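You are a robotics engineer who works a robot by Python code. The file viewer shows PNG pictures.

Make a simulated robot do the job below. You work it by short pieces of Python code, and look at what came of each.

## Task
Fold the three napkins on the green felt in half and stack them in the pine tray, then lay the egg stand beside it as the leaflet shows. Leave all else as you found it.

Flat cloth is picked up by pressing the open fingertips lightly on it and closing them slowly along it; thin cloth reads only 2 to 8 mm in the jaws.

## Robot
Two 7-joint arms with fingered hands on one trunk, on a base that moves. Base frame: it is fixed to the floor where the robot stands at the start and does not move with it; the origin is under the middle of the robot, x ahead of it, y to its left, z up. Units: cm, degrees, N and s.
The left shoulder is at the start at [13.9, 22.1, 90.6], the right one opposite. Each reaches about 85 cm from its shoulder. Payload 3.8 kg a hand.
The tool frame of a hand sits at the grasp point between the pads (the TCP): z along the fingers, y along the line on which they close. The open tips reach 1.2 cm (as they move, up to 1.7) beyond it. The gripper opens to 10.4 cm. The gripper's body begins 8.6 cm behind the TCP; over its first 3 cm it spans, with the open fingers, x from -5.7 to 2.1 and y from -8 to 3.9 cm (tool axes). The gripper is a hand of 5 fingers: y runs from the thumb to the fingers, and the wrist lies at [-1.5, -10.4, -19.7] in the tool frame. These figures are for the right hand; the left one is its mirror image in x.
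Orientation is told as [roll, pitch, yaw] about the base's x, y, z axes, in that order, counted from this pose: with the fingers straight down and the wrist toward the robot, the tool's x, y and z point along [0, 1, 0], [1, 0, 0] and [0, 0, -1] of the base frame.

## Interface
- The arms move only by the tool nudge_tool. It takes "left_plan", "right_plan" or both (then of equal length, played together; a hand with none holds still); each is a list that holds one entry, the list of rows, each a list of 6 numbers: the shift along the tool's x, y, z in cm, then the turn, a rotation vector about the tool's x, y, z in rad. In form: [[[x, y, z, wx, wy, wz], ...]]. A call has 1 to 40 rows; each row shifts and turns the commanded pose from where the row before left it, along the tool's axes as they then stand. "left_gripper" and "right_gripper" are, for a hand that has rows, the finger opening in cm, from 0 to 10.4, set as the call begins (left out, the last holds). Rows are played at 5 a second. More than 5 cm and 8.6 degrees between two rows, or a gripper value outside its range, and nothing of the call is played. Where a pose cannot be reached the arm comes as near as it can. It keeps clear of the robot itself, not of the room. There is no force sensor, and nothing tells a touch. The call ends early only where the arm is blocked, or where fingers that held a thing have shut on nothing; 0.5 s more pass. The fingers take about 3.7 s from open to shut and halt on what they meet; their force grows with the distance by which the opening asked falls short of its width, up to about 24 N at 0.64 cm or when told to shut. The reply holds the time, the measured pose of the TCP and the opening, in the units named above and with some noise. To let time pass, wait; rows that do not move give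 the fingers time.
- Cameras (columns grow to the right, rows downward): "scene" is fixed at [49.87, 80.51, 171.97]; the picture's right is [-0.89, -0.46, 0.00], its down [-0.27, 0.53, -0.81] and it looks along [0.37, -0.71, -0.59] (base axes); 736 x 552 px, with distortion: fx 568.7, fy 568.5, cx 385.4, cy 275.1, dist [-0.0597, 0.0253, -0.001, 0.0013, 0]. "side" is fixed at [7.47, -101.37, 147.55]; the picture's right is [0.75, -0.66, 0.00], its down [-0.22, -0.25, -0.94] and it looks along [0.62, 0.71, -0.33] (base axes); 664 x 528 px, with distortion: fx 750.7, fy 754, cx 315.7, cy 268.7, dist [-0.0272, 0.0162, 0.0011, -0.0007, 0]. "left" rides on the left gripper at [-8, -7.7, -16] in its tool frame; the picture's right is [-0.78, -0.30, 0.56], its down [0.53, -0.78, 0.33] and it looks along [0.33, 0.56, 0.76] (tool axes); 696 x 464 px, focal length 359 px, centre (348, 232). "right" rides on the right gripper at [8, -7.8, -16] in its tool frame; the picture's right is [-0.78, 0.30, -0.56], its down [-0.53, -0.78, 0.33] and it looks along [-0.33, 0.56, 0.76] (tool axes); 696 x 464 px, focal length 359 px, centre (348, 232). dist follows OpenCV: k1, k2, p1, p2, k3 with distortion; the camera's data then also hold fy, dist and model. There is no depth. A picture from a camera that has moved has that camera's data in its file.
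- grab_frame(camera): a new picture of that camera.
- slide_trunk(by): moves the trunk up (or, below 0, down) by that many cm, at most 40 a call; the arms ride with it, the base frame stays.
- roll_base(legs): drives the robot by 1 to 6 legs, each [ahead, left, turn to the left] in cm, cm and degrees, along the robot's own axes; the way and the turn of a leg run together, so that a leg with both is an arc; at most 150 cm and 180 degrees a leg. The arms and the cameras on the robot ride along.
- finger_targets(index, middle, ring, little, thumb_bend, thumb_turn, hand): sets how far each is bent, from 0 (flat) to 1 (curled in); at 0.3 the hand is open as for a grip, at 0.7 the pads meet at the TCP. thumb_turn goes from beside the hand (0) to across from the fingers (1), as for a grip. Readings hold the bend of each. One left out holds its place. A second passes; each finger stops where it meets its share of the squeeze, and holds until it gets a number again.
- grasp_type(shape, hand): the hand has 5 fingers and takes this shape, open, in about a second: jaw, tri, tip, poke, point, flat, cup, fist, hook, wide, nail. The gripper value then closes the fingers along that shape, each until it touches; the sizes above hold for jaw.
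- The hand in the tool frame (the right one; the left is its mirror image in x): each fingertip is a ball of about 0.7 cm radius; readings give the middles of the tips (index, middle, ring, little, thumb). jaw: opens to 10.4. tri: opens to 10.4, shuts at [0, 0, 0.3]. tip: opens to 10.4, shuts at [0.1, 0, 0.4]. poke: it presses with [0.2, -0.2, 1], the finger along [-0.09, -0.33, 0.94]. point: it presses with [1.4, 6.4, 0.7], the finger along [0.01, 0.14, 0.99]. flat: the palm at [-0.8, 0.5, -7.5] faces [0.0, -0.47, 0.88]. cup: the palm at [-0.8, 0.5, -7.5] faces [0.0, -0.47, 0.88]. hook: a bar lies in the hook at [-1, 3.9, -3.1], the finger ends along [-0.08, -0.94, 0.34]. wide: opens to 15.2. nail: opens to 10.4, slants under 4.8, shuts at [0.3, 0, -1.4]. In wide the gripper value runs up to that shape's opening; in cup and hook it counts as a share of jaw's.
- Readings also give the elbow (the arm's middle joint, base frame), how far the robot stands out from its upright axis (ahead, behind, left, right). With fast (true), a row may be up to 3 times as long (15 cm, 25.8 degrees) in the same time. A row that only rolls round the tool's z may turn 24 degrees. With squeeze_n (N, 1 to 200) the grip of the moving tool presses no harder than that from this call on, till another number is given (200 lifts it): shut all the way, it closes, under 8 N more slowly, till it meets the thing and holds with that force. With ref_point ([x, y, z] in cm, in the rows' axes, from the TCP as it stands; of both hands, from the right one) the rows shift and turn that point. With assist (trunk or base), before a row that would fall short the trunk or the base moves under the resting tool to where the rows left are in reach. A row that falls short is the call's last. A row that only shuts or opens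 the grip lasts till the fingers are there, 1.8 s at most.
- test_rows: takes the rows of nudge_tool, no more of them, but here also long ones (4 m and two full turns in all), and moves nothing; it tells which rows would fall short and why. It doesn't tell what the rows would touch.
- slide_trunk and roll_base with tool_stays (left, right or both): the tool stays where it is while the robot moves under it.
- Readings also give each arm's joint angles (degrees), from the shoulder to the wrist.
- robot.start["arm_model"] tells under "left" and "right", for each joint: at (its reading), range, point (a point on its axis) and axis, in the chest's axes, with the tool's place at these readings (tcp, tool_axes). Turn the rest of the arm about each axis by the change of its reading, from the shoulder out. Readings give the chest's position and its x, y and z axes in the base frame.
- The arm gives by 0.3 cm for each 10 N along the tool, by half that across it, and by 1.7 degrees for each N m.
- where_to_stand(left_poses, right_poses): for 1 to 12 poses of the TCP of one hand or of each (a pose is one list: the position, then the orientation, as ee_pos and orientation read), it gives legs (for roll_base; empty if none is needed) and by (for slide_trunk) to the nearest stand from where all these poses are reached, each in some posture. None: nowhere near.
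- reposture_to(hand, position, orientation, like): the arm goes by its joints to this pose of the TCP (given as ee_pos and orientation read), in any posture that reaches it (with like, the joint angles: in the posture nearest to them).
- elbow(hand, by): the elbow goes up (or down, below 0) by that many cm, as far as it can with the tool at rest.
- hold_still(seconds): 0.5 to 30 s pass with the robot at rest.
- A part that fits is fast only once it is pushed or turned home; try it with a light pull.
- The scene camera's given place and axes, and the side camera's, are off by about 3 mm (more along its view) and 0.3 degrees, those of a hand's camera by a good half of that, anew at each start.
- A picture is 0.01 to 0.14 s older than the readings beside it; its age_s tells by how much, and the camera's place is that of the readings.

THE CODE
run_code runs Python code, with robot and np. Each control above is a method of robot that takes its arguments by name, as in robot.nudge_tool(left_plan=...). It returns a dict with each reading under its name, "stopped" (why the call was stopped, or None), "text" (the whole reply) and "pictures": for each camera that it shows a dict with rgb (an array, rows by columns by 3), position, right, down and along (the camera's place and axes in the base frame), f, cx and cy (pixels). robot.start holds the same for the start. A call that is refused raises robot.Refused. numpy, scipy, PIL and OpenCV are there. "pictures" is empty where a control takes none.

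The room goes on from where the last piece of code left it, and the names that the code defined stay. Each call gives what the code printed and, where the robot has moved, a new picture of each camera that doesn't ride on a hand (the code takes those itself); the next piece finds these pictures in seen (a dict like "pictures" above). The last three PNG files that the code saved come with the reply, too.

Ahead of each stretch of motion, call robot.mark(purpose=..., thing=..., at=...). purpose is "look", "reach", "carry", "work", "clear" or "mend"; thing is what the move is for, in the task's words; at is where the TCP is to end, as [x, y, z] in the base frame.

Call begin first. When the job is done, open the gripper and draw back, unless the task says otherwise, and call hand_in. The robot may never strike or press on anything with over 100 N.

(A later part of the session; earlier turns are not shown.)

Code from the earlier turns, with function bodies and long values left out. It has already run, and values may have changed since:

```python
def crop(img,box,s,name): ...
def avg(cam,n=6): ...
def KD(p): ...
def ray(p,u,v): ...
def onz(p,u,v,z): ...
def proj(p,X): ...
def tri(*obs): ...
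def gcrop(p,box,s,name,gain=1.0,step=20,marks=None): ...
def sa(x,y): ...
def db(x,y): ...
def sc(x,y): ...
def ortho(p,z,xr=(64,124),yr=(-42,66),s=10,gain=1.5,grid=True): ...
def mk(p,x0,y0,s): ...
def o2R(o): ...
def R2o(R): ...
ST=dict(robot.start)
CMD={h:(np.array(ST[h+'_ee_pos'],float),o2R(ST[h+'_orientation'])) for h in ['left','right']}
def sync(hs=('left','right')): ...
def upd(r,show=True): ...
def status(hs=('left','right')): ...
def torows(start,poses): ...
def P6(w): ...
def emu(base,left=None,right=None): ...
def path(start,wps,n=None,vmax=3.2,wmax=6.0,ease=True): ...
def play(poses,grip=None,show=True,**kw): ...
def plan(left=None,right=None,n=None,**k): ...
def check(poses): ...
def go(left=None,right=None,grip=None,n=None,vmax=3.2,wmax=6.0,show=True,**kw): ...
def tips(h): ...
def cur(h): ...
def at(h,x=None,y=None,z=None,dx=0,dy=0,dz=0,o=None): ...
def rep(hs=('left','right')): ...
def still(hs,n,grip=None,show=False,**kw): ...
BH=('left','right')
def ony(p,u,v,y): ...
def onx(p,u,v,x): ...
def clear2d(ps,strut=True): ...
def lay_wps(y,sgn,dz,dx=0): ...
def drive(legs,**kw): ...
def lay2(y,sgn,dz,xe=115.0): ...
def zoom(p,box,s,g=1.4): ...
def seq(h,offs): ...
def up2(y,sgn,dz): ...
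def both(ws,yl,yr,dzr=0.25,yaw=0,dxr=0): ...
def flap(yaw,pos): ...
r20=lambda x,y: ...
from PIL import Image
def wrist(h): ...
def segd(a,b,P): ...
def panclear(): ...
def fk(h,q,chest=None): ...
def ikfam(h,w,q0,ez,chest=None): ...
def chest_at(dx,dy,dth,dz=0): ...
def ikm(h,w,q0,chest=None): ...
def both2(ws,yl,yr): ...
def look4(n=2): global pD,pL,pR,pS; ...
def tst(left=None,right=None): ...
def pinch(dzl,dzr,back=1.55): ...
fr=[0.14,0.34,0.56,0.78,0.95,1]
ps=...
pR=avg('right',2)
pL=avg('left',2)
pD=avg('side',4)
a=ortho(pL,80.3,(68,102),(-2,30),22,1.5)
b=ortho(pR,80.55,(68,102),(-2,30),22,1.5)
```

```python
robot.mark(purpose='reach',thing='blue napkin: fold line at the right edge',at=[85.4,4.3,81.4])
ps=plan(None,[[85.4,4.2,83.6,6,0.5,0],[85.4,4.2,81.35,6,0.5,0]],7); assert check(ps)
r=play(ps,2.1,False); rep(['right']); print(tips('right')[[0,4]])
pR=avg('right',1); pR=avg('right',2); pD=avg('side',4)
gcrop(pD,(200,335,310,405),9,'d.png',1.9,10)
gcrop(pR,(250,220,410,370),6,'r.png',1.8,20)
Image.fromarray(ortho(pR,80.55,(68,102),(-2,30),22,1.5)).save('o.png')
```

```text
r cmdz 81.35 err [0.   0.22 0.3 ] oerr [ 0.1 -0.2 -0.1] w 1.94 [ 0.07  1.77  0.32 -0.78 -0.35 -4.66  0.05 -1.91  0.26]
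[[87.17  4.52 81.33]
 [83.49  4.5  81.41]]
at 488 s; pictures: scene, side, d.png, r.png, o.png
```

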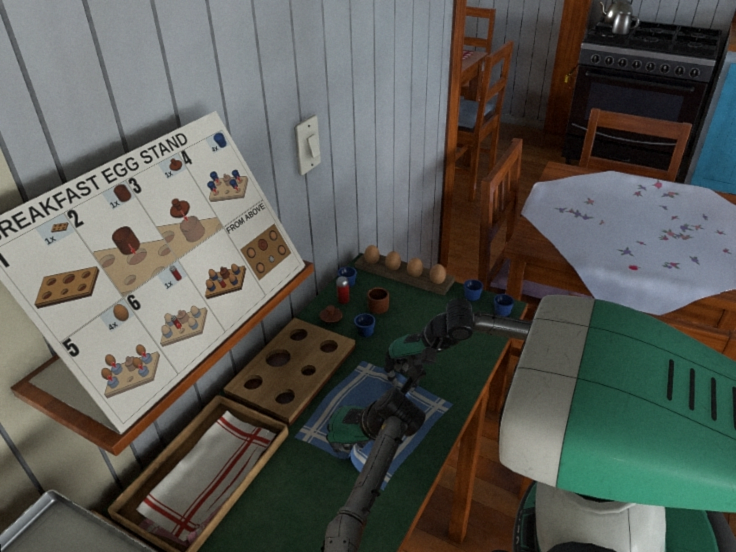

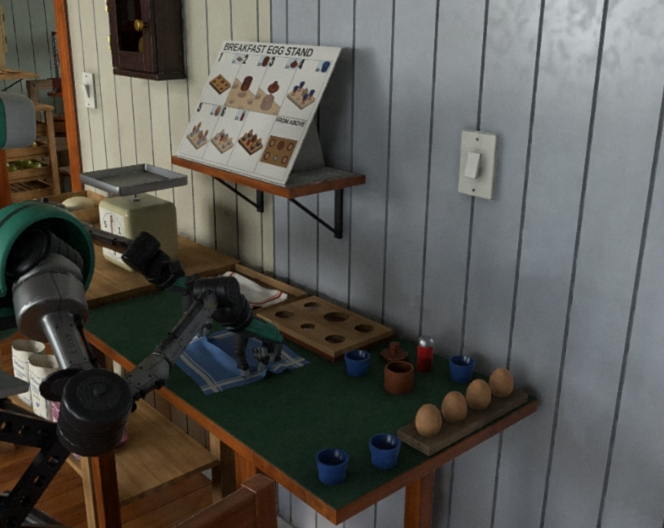

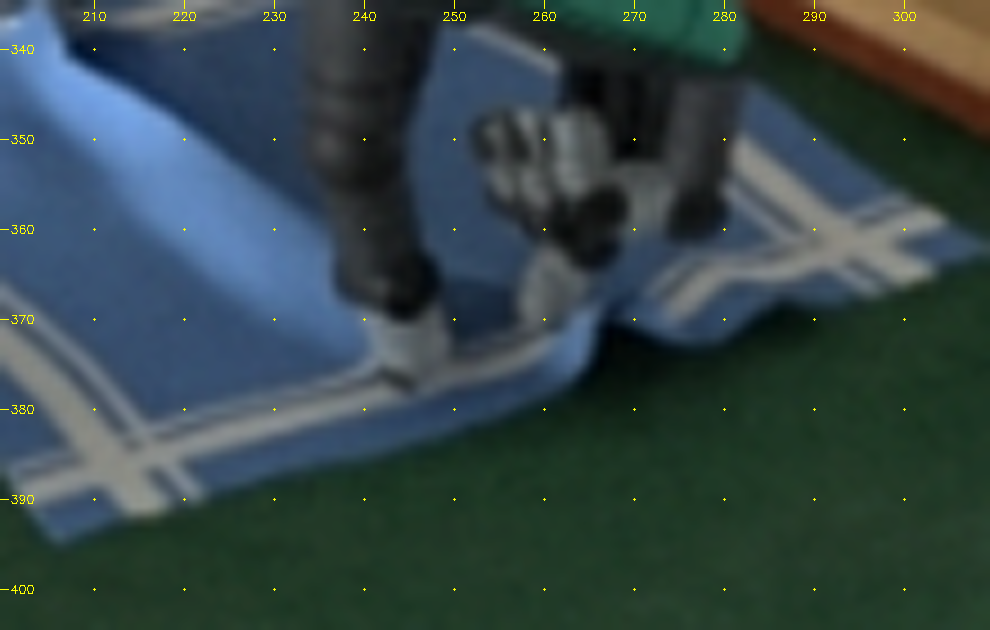

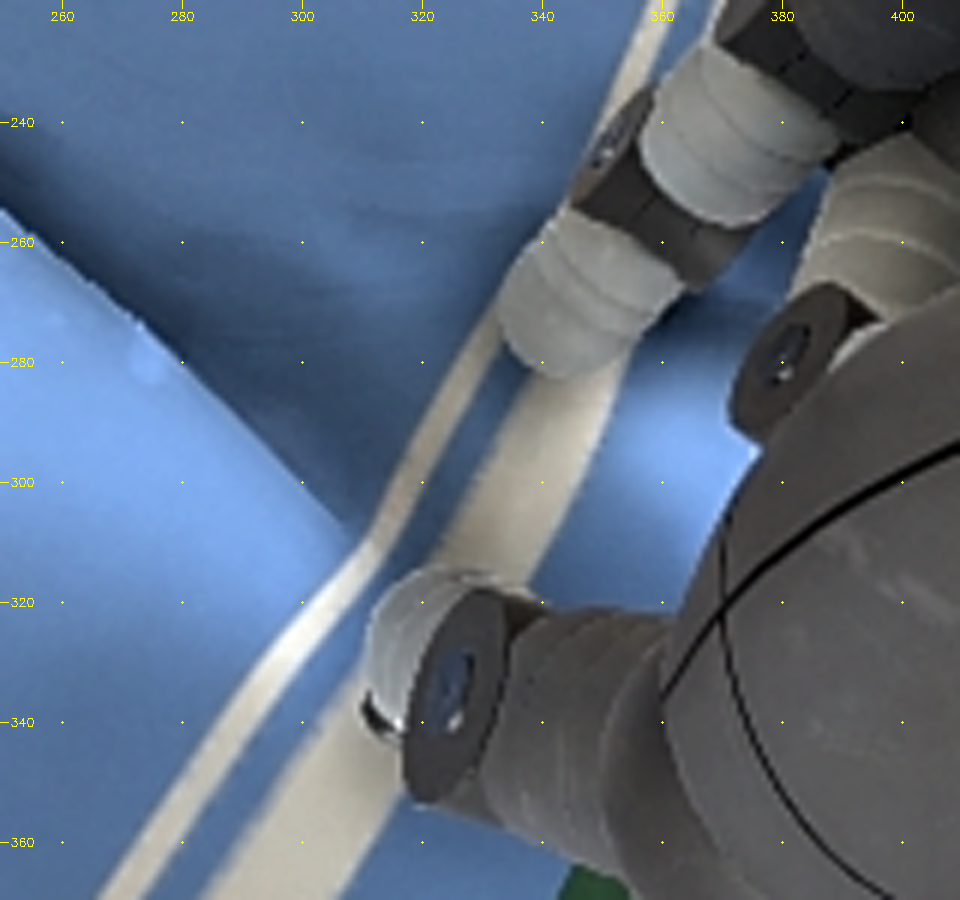

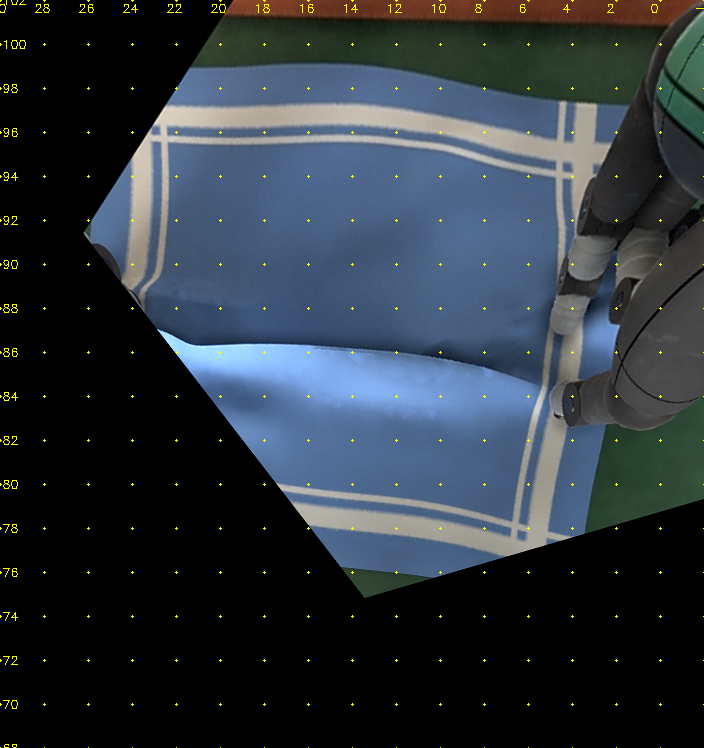

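```python
robot.mark(purpose='work',thing='blue napkin: pinch the fold line',at=[85.4,4.3,81.5])
r=play({'right':seq('right',[(0.05,0,0),(0.15,0,0),(0.25,0,0),(0.3,0,0.03),(0.3,0,0.08),(0.3,0,0.1)])},0.0,False,squeeze_n=12); rep(); print(tips('right')[[0,4]])
pR=avg('right',1); pR=avg('right',2); pD=avg('side',4)
gcrop(pD,(200,335,310,405),9,'d.png',1.9,10)
gcrop(pR,(250,220,410,370),6,'r.png',1.8,20)
Image.fromarray(ortho(pR,80.55,(68,102),(-2,30),22,1.5)).save('o.png')
```

```text
l cmdz 82.60 err [-0.03 -0.04  0.11] oerr [ 0.  -0.1  0.1] w 0.0 [-0.39  0.4   0.5   0.9  -0.3  -5.86 -0.15 -0.64  0.13]
r cmdz 81.45 err [-0.13  0.23  0.23] oerr [ 0.1  0.1 -0.1] w 0.0 [ 0.2   0.34  0.41 -0.81 -0.2  -5.81 -0.05 -0.5   0.48]
[[85.91  4.67 81.29]
 [85.06  4.43 81.2 ]]
at 491 s; pictures: scene, side, d.png, r.png, o.png
```

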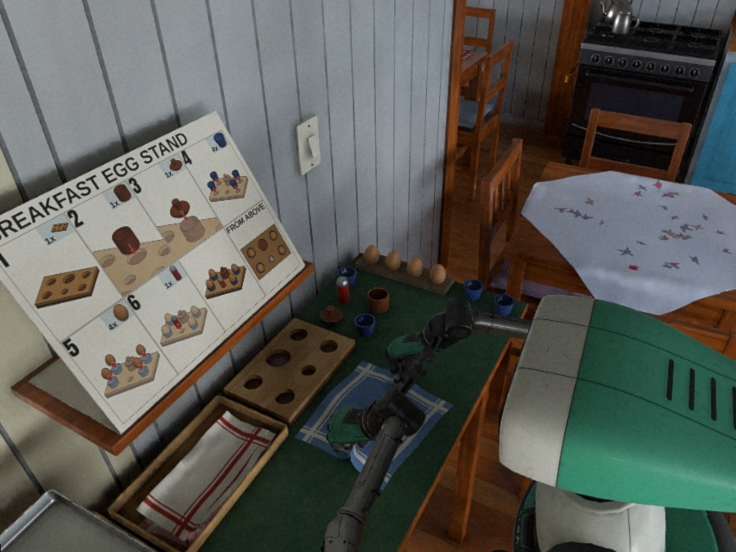

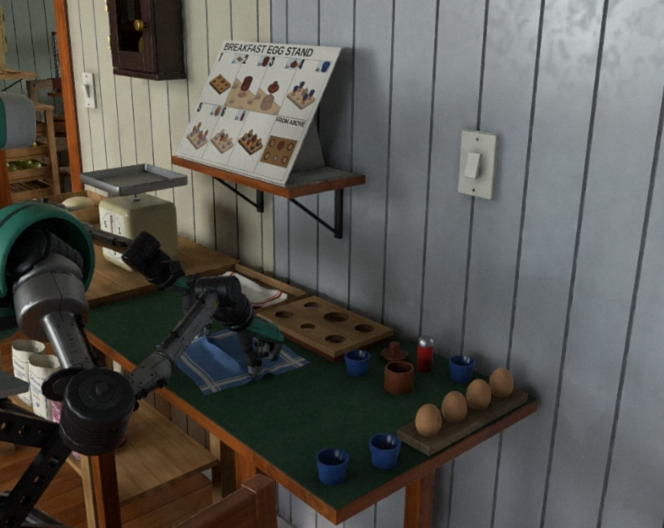

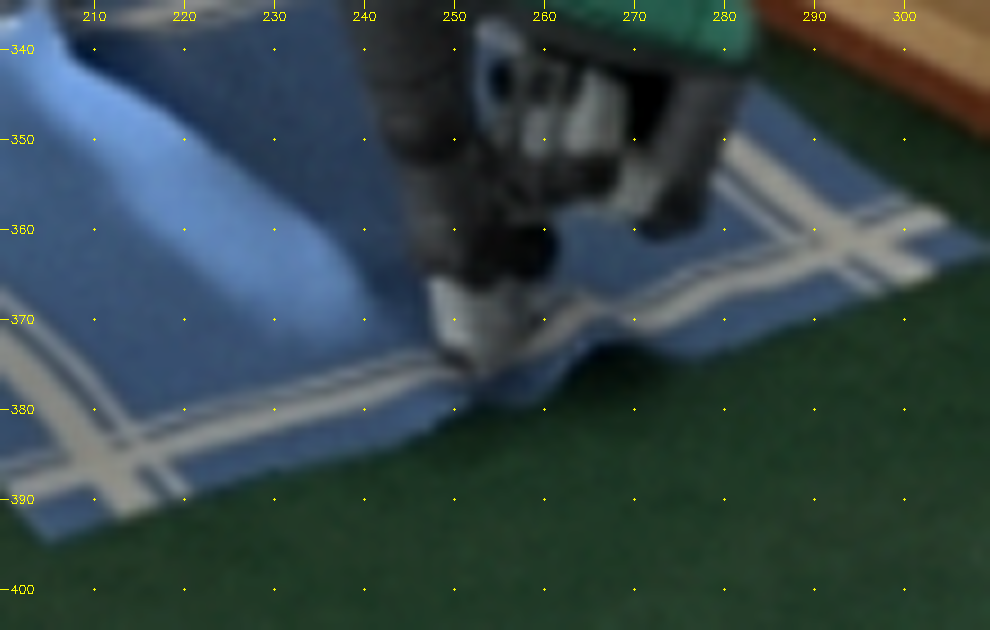

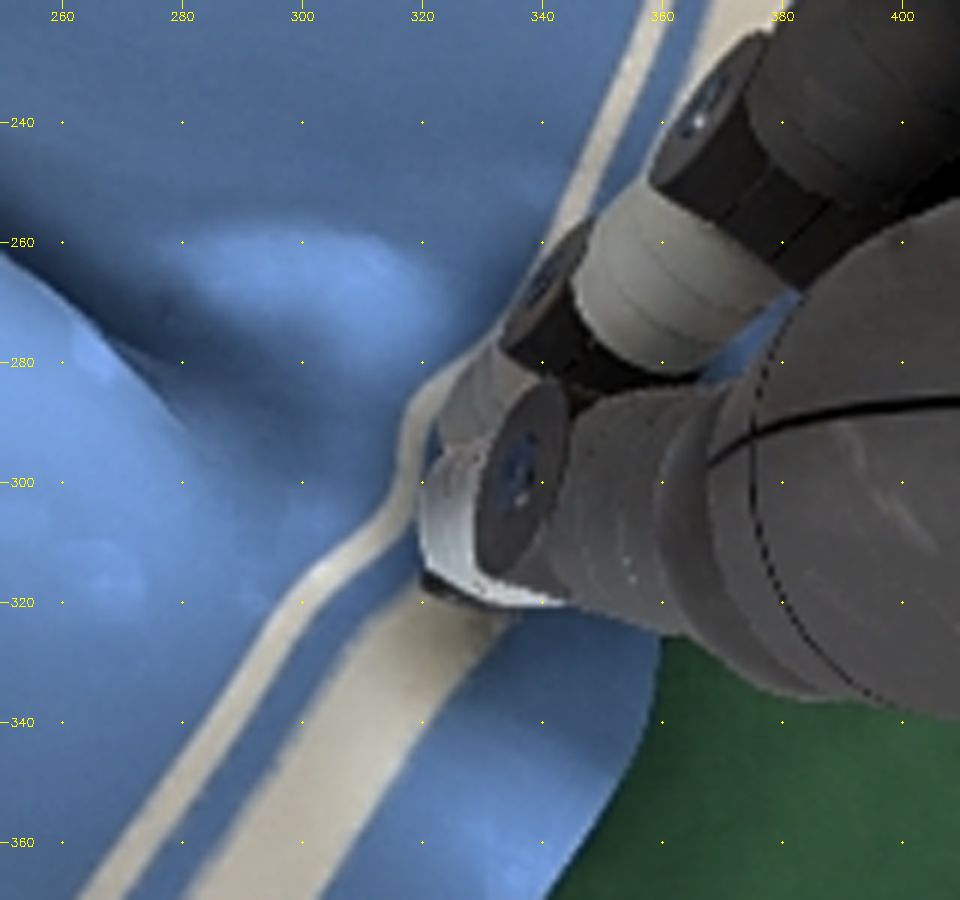

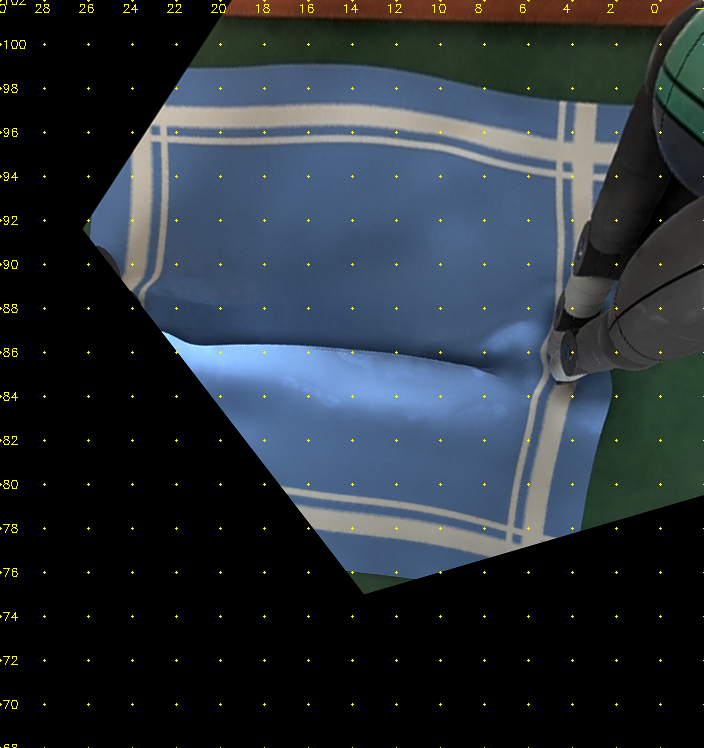

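```python
robot.mark(purpose='mend',thing='blue napkin: pinch the standing ridge',at=[85.4,8.2,81.5])
r=play({'right':seq('right',[(0,0,0.7),(0,0.1,1.7)])},None,False)
ps=plan(None,[[85.4,6.3,84.0,11,-1,0],[85.4,8.0,83.4,15,-1,0],[85.4,8.1,81.5,15,-1,0]],9); assert check(ps)
r=play(ps,3.0,False); rep(['right']); print(tips('right')[[0,4]])
pR=avg('right',1); pR=avg('right',2); pD=avg('side',4)
gcrop(pD,(200,335,310,405),9,'d.png',1.9,10)
gcrop(pR,(220,200,420,390),5,'r.png',1.8,20)
```

```text
r cmdz 81.50 err [-0.06  0.17  0.18] oerr [-0.   0.1 -0.1] w 3.08 [ 0.    2.4   0.4  -0.87 -0.27 -4.67  0.09 -2.37  0.34]
[[87.75  8.37 81.33]
 [82.98  8.45 81.34]]
at 495 s; pictures: scene, side, d.png, r.png
```

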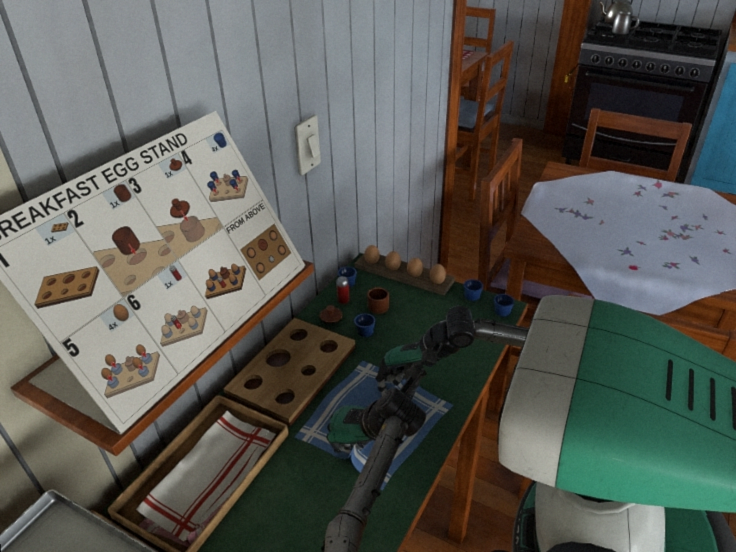

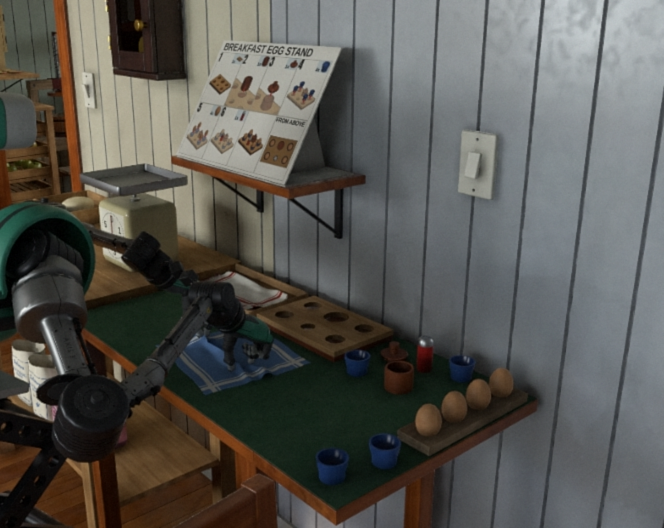

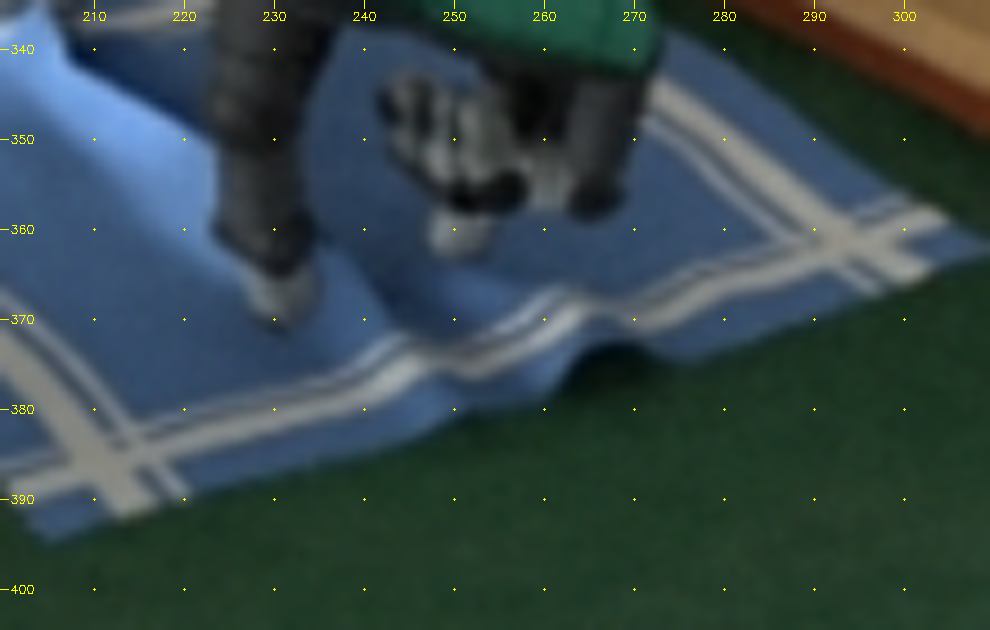

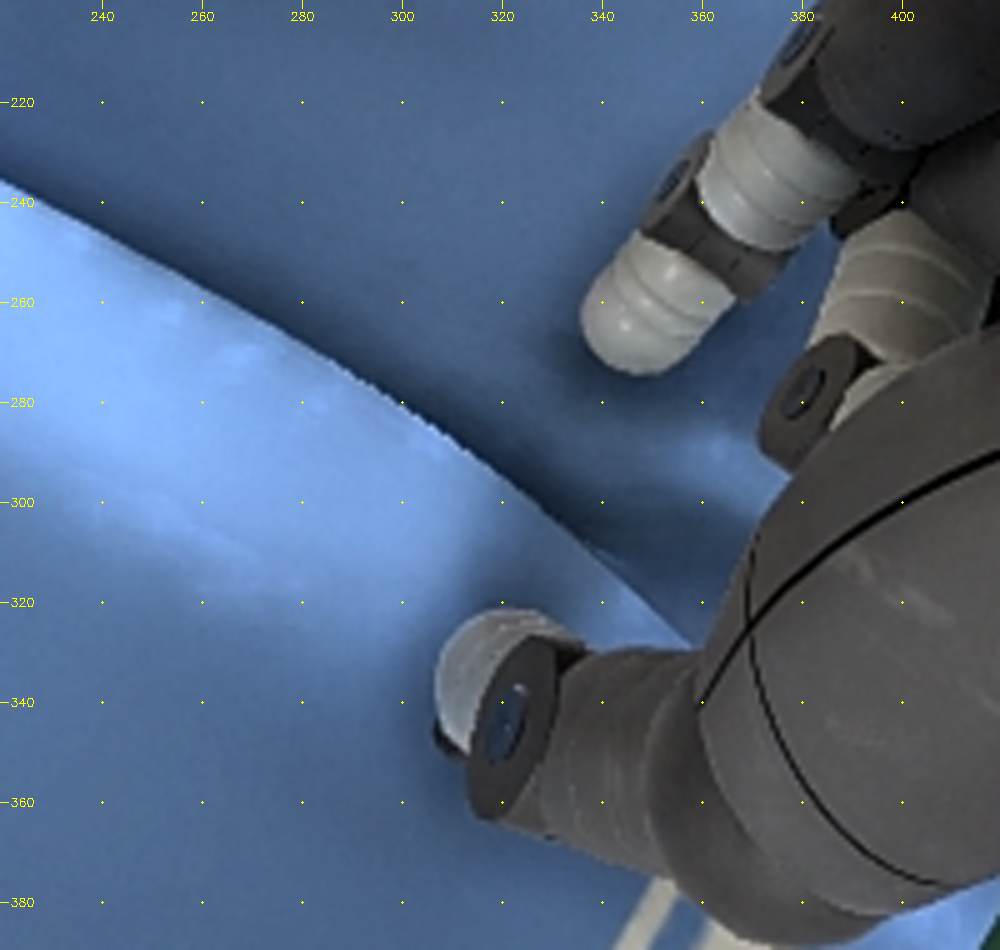

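```python
fr=[0.15,0.35,0.55,0.75,0.9,1,1,1]
r=play({'right':seq('right',[(-0.1*f,0,0.1*f) for f in fr])},0.0,False,squeeze_n=12); rep(['right']); print(tips('right')[[0,4]])
r=go(right=[at('right',z=85.4,x=85.6,dy=-0.4)],left=[at('left',z=85.2)],n=5,show=False); rep(); print(tips('right')[[0,4]])
avg('right',1); pR=avg('right',2); pD=avg('side',4); pL=avg('left',2)
Image.fromarray(np.hstack([zoom(pL,(0,0,696,464),1,1.3),zoom(pR,(0,0,696,464),1,1.3)])).save('lr.png')
gcrop(pD,(170,310,310,405),7,'d.png',1.9,10)
```

```text
r cmdz 81.60 err [-0.    0.16  0.11] oerr [-0.   0.1 -0.2] w 0.0 [ 0.14  0.58  0.48 -0.79 -0.25 -5.77  0.04 -0.91  0.35]
[[85.89  8.52 81.29]
 [84.4   8.39 81.37]]
l cmdz 85.20 err [ 0.03 -0.07  0.03] oerr [0.  0.  0.2] w 0.0 [-0.39  0.4   0.5   0.9  -0.3  -5.86 -0.15 -0.64  0.13]
r cmdz 85.40 err [-0.05  0.14  0.03] oerr [-0.  -0.  -0.2] w 0.0 [ 0.14  0.58  0.48 -0.79 -0.25 -5.77  0.11 -0.89  0.21]
[[86.14  8.1  85.01]
 [84.66  8.   85.24]]
at 505 s; pictures: scene, side, lr.png, d.png
```

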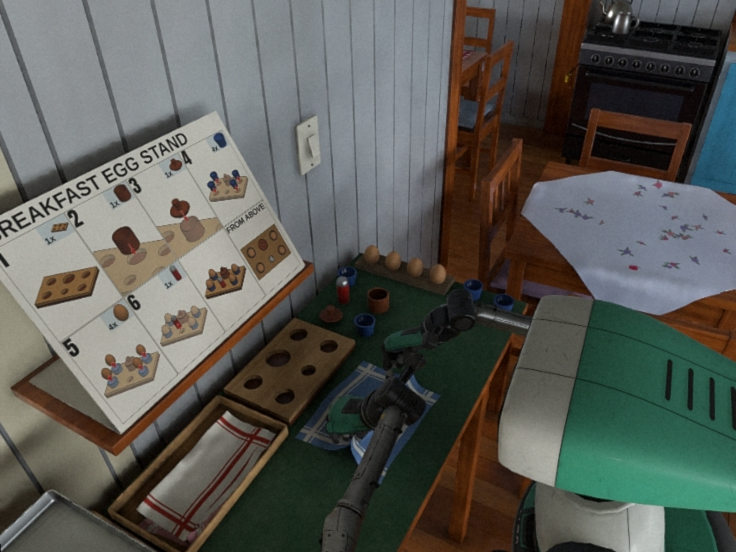

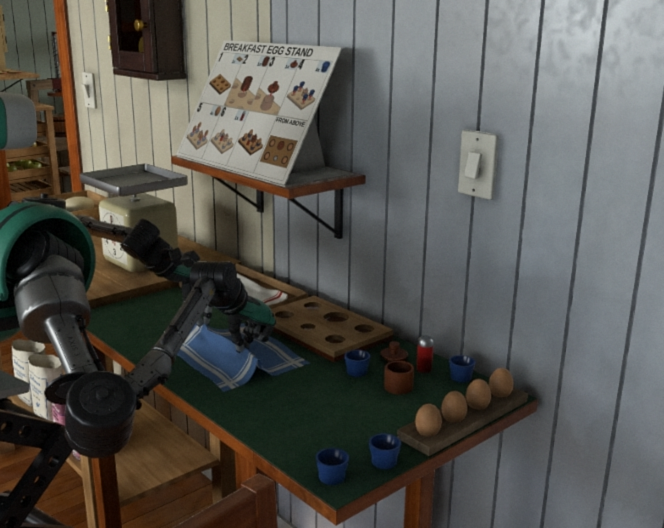

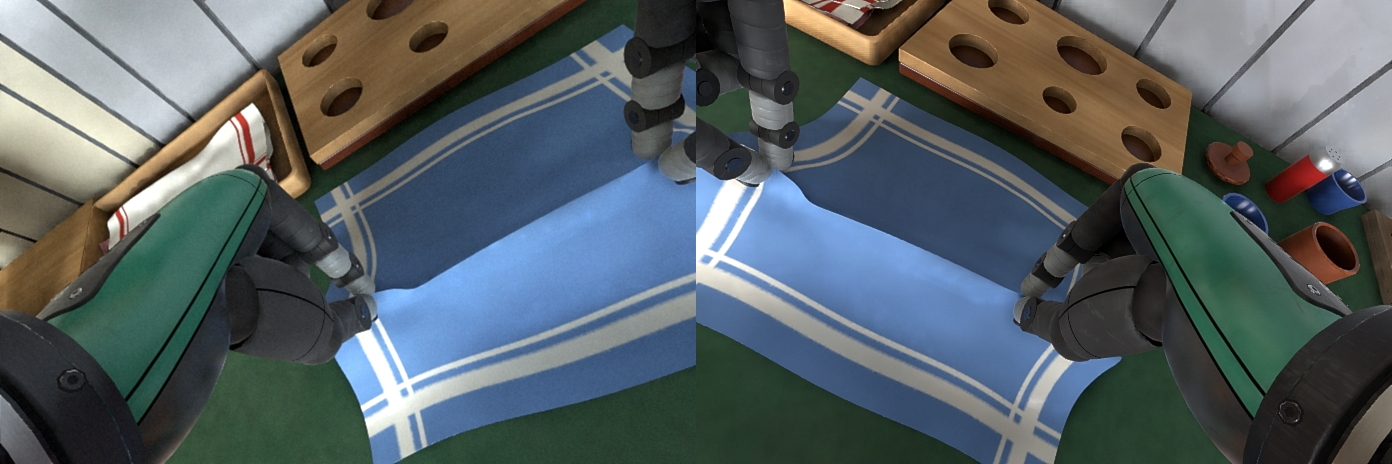

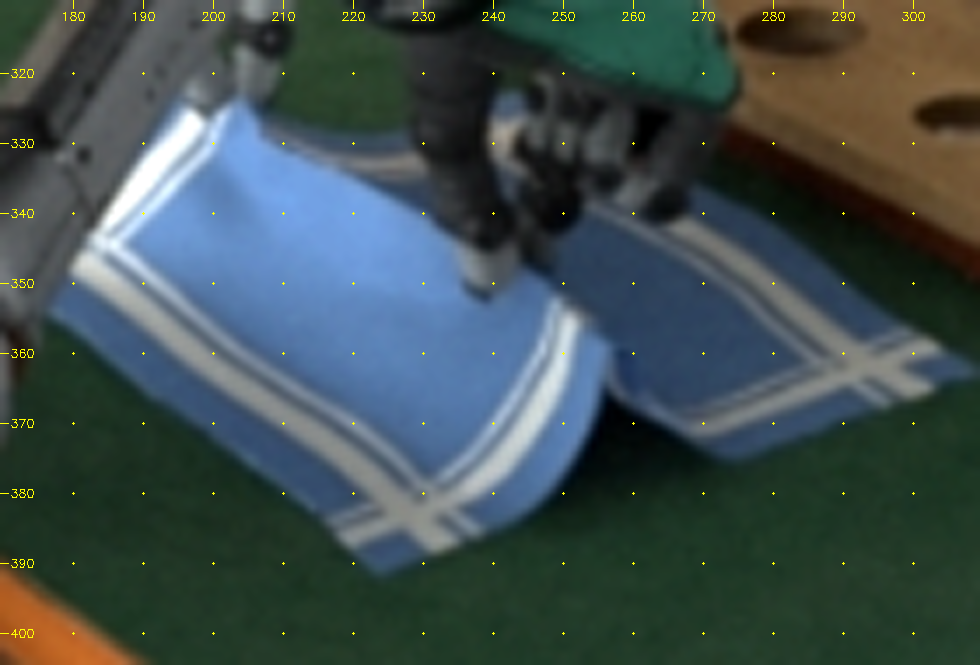

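```python
robot.mark(purpose='carry',thing='blue napkin into the pine tray',at=[112.0,34.3,84.2])
sep=CMD['left'][0][1]-CMD['right'][0][1]; print(sep)
ps=plan([[86.6,23.7,90,-6,-1,0],[90,26,96.3,-7,-3,0]],[[86.4,23.7-sep,90.2,14,-1,0],[90,26-sep,96.5,13,-3,0]],None,vmax=2.0); assert check(ps)
r=play(ps); rep()
avg('right',1); pR=avg('right',2); pD=avg('side',4); pL=avg('left',2); pS=avg('scene',3)
Image.fromarray(np.hstack([zoom(pL,(0,0,696,464),1,1.3),zoom(pR,(0,0,696,464),1,1.3)])).save('lr.png')
gcrop(pD,(170,250,310,380),7,'d.png',1.9,10)
gcrop(pS,(270,330,420,480),6,'s.png',1.6,20)
```

```text
15.900000000000002
t 508.5 stopped None base [37.82, 33.2, 13.7]
  left [90.03 25.89 96.41] [-6.8 -2.8  0. ] w 0.0 err [ 0.03 -0.11  0.11] elbow [ 68.61  60.89 111.69]
  right [89.95 10.27 96.57] [13.2 -2.9  0. ] w 0.0 err [-0.05  0.17  0.07] elbow [ 55.59 -14.5  100.59]
l cmdz 96.30 err [ 0.03 -0.11  0.11] oerr [0.2 0.2 0. ] w 0.0 [-0.39  0.6   0.46  0.9  -0.3  -5.86 -0.05 -0.57  0.16]
r cmdz 96.50 err [-0.05  0.17  0.07] oerr [ 0.2  0.1 -0. ] w 0.0 [ 0.14  0.58  0.48 -0.79 -0.25 -5.77 -0.09 -0.92  0.29]
at 515 s; pictures: scene, side, lr.png, d.png, s.png
```

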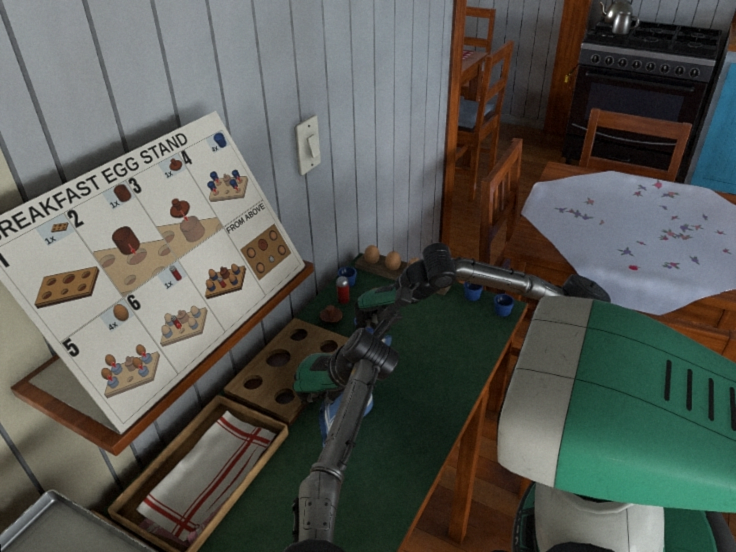

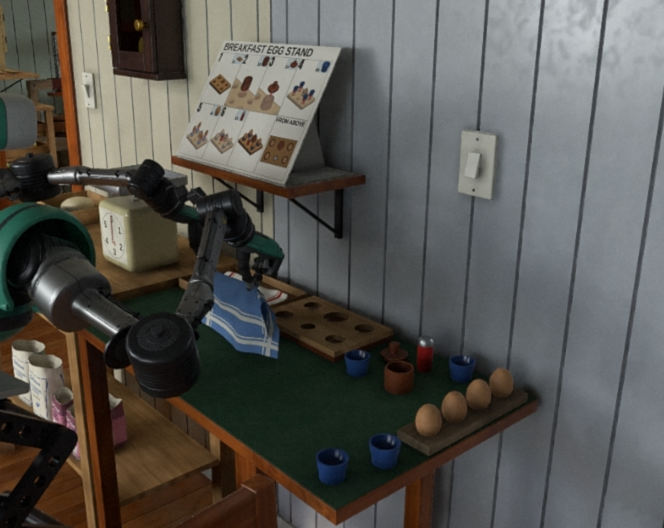

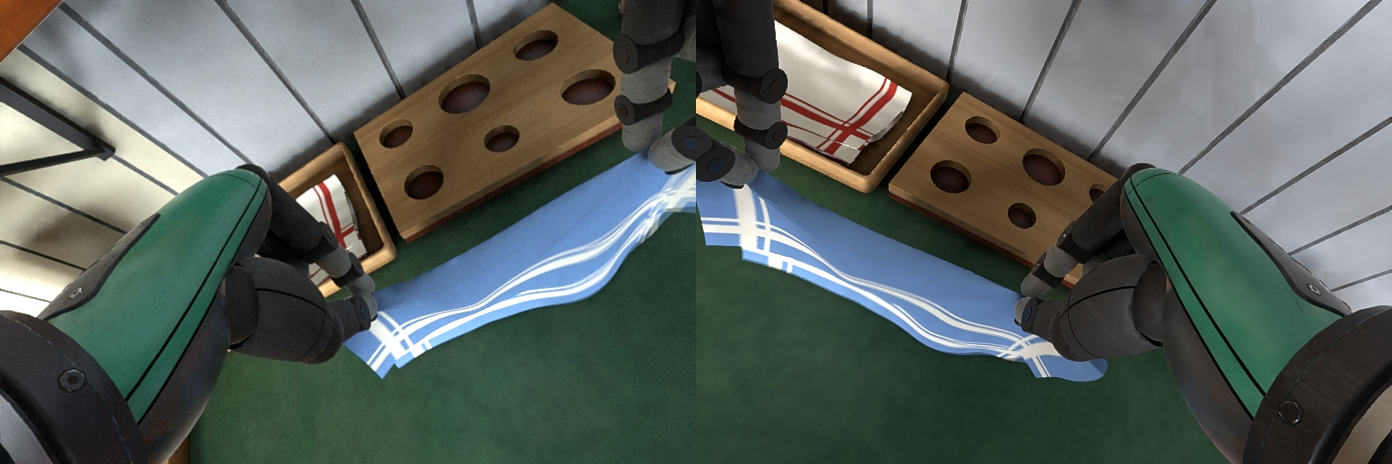

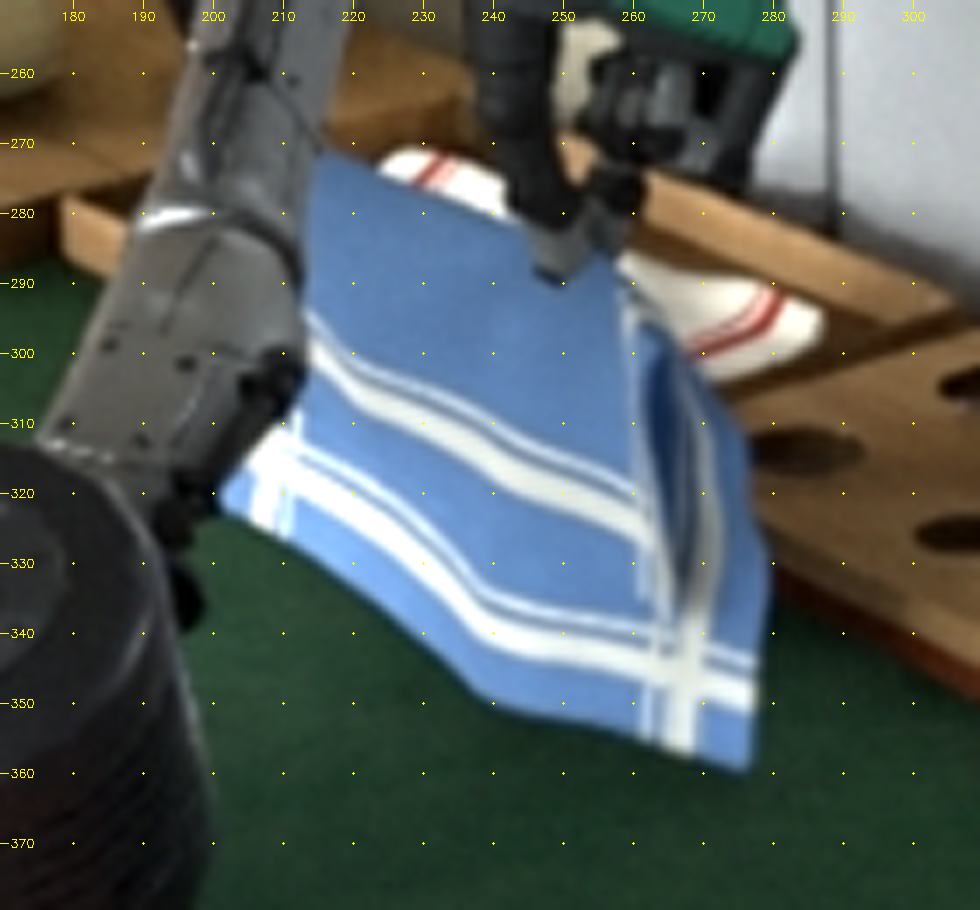

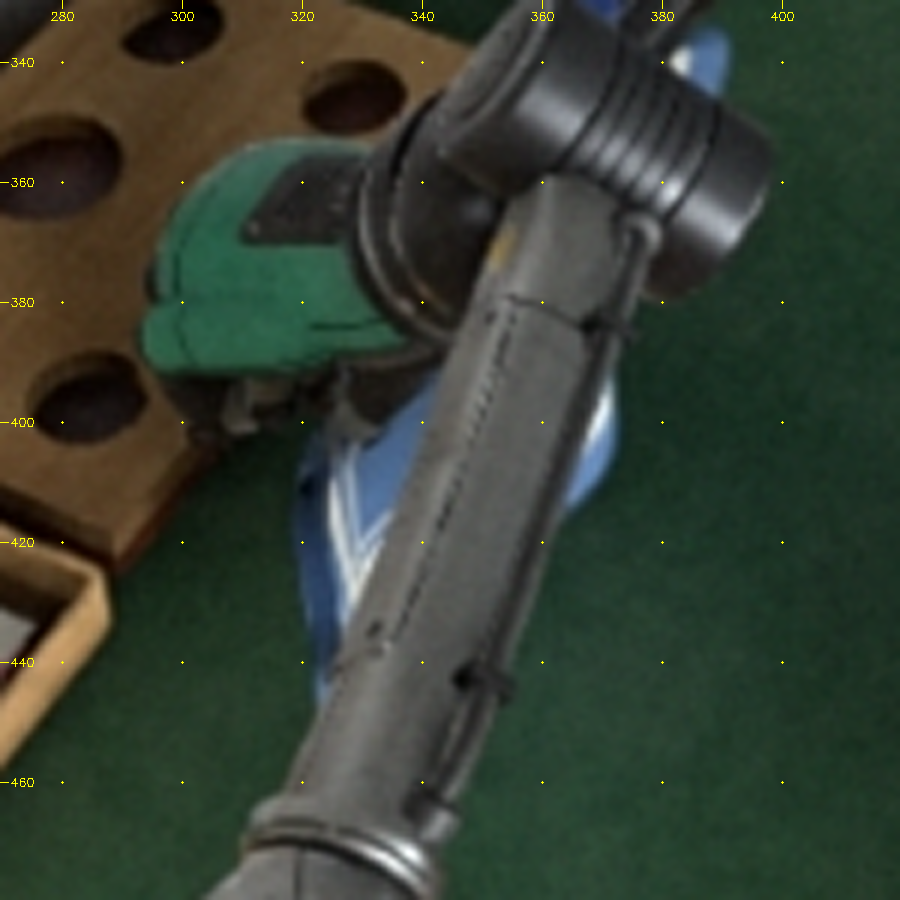

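```python
print(tri((pD,276.5,359.5),(pR,408,378)),tri((pD,201,320),(pL,402,366)),tri((pD,265,357),(pR,345,377)))
YL=50.4; YR=YL-sep
def both3(ws):
    return dict(left=[[x,y,z,-7,p,0] for x,y,z,p in ws],right=[[x,y-sep,z+0.3,13,p,0] for x,y,z,p in ws])
b=both3([(93,38,96.8,-13),(96,48.5,97.0,-29),(98.5,YL,96.9,-35),(101.6,YL,96.4,-38),(103.6,YL,95.6,-38),(104.4,YL,94.3,-37)])
ps=plan(b['left'],b['right'],None,vmax=1.9,wmax=4); print(clear2d(ps['left']),clear2d(ps['right']),len(ps['left'])); assert check(ps)
k=len(ps['left'])-10
r=play({h:ps[h][:k] for h in BH}); print(ST['right_joint angles'], np.round(ps['left'][k-1][0],1))
```

```text
(array([89.63,  0.54, 84.65]), [2.14, 2.14]) (array([89.24, 29.05, 82.58]), [0.33, 0.33]) (array([89.13,  4.88, 83.  ]), [1.1, 1.1])
(np.float64(4.99185772571256), 'strut', 21) (np.float64(4.791729026936708), 'strut', 21) 25
t 523.0 stopped None base [37.82, 33.2, 13.7]
  left [95.06 46.54 97.11] [ -6.8 -25.1  -0.2] w 0.0 err [-0.07 -0.17  0.12] elbow [ 59.59  78.2  109.  ]
  right [95.08 30.89 97.35] [ 12.9 -25.2  -0.1] w 0.0 err [-0.05  0.09  0.06] elbow [ 69.48  -5.39 119.6 ]
[-31.3, 124.3, 46.7, 134.4, 37.0, -63.5, 111.4] [95.1 46.7 97. ]
at 523 s; pictures: scene, side
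```

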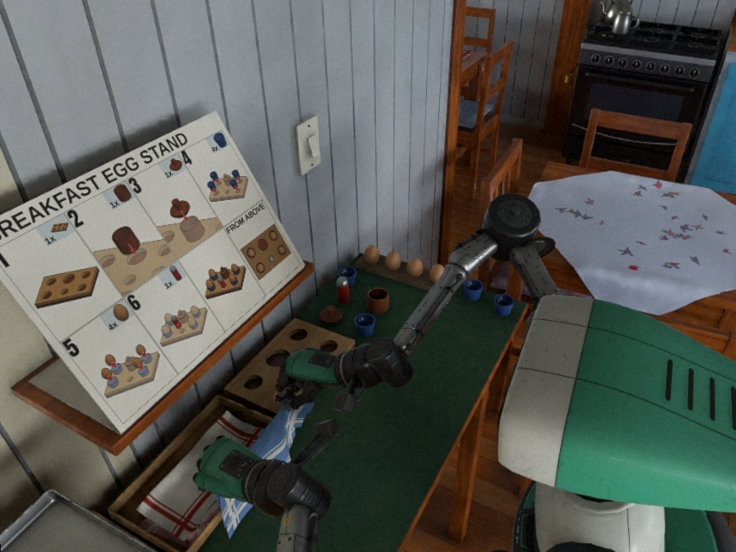

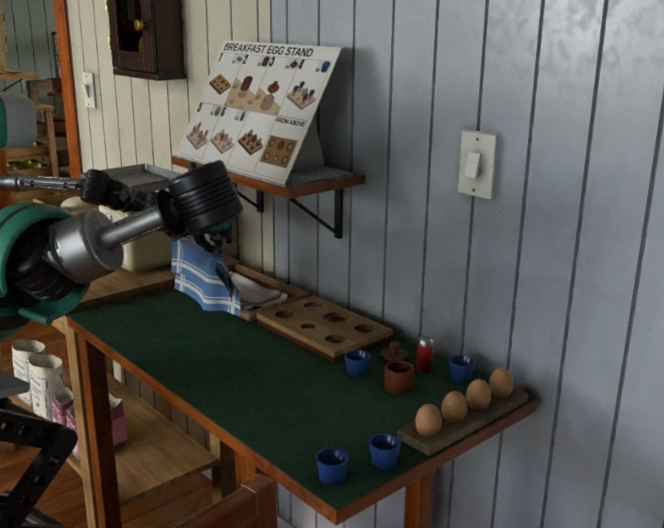

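```python
b=both3([(97.0,YL-0.5,97.0,-32),(99.0,YL,96.8,-36),(101.6,YL,96.3,-38),(103.6,YL,95.5,-38),(104.4,YL,94.2,-37)])
ps=plan(b['left'],b['right'],None,vmax=1.3,wmax=4); assert check(ps)
r=play(ps); rep(); avg('left',1); look4()
```

```text
t 530.8 stopped None base [37.82, 33.2, 13.7]
  left [104.4   50.34  94.27] [ -6.7 -37.3  -0.2] w 0.0 err [ 0.   -0.06  0.07] elbow [ 60.61  77.02 105.01]
  right [104.44  34.68  94.51] [ 13.3 -37.1  -0.4] w 0.0 err [0.04 0.18 0.01] elbow [ 74.88   1.08 118.2 ]
l cmdz 94.20 err [ 0.   -0.06  0.07] oerr [ 0.3 -0.3 -0.2] w 0.0 [-0.23  0.11  0.22  0.9  -0.3  -5.86  0.59 -0.6   0.23]
r cmdz 94.50 err [0.04 0.18 0.01] oerr [ 0.3 -0.1 -0.4] w 0.0 [ 0.11  0.6   0.41 -0.79 -0.25 -5.77 -0.2  -0.84  0.27]
at 531 s; pictures: scene, side, d.png, s.png, lr.png
```

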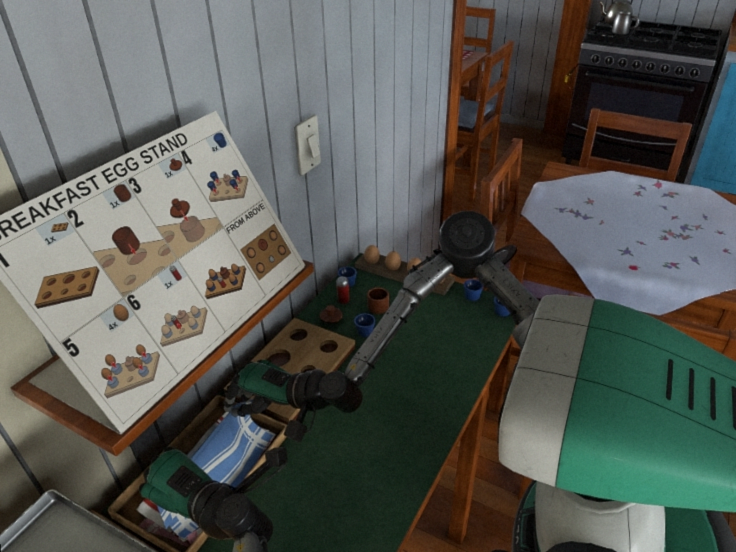

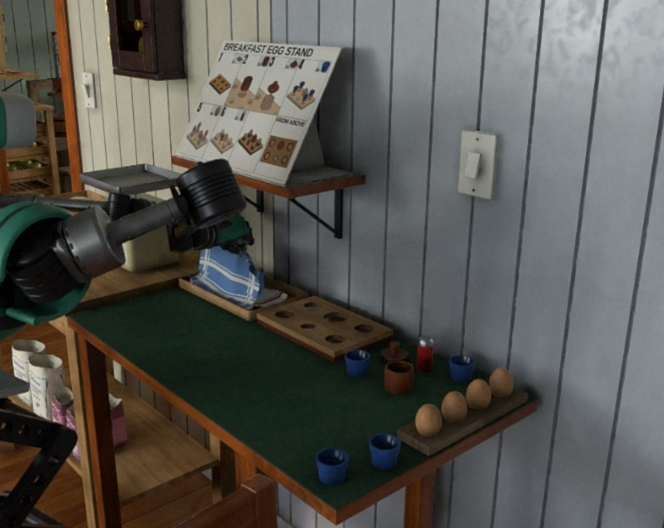

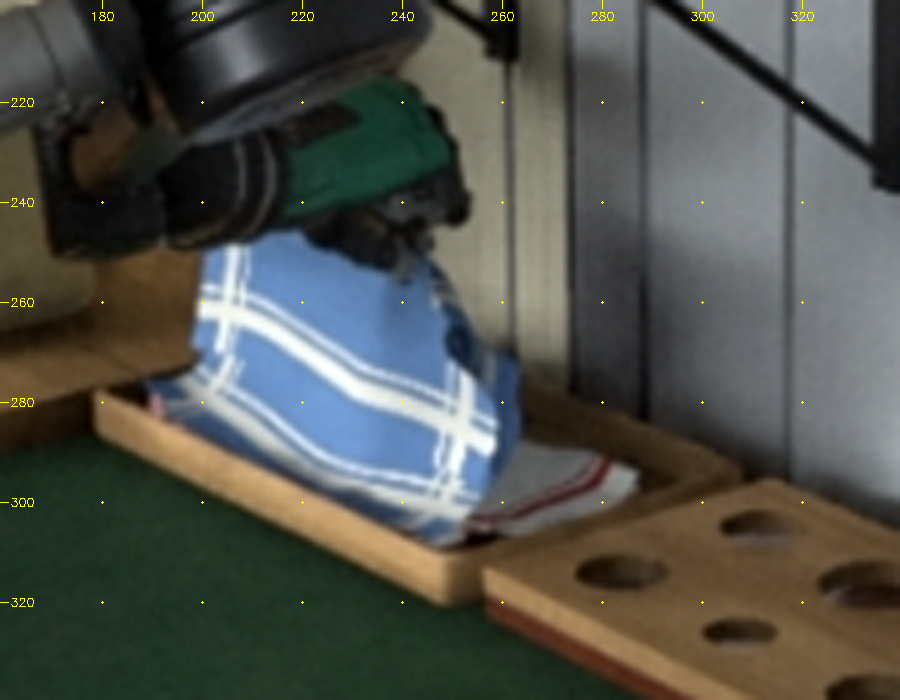

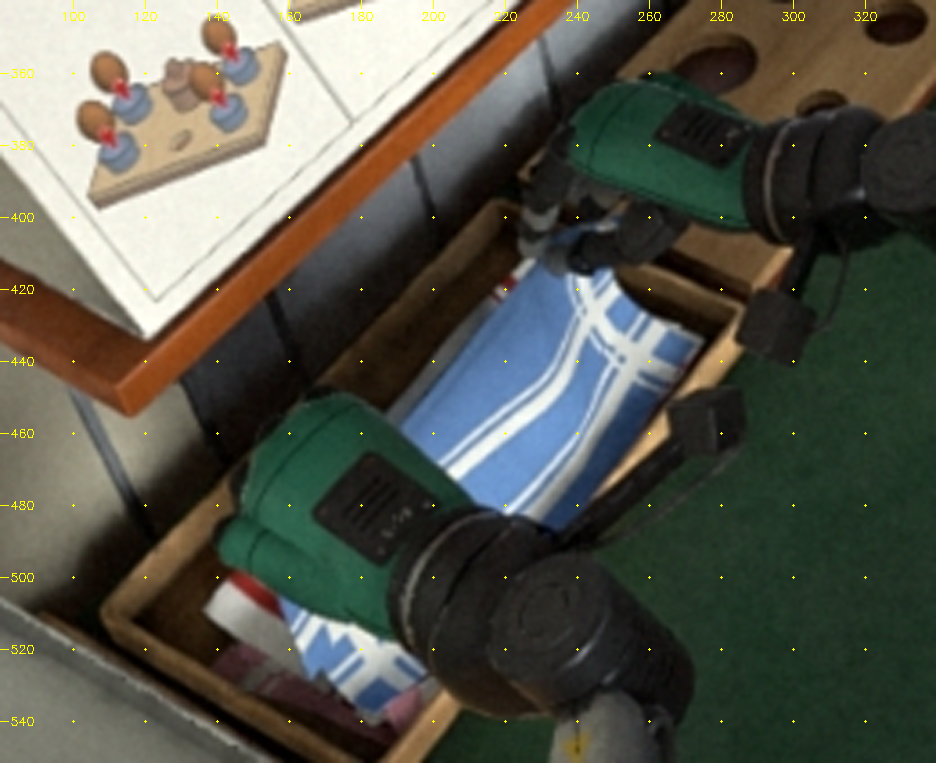

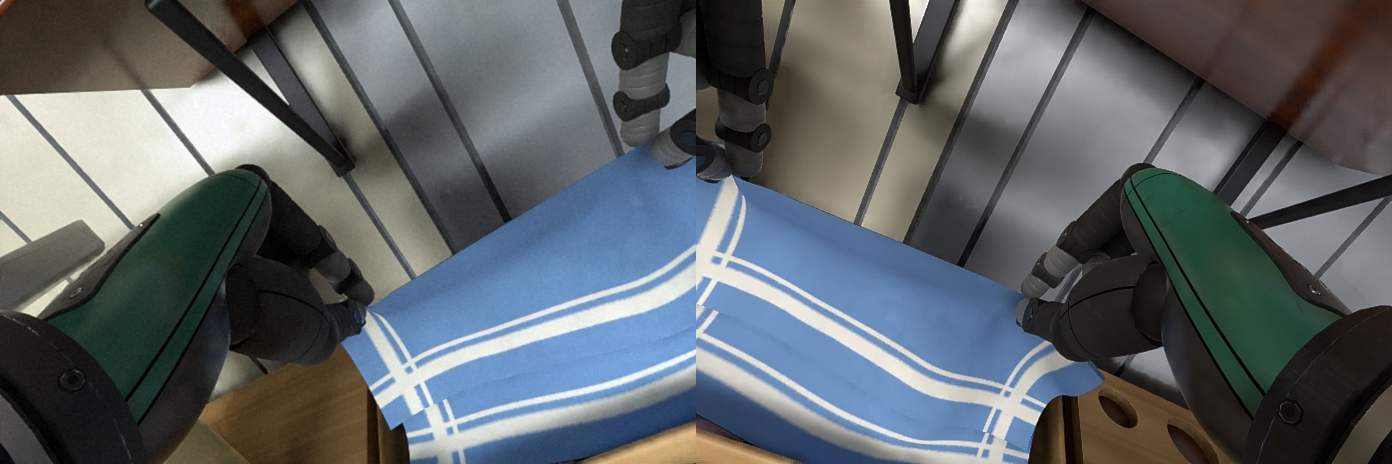

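```python
status()
look4()
```

```text
t 530.8 stopped None base [37.82, 33.2, 13.7]
  left [104.4   50.34  94.27] [ -6.7 -37.3  -0.2] w 0.0 err [ 0.   -0.06  0.07] elbow [ 60.61  77.02 105.01]
  right [104.44  34.68  94.51] [ 13.3 -37.1  -0.4] w 0.0 err [0.04 0.18 0.01] elbow [ 74.88   1.08 118.2 ]
at 531 s; pictures: d.png, s.png, lr.png
```

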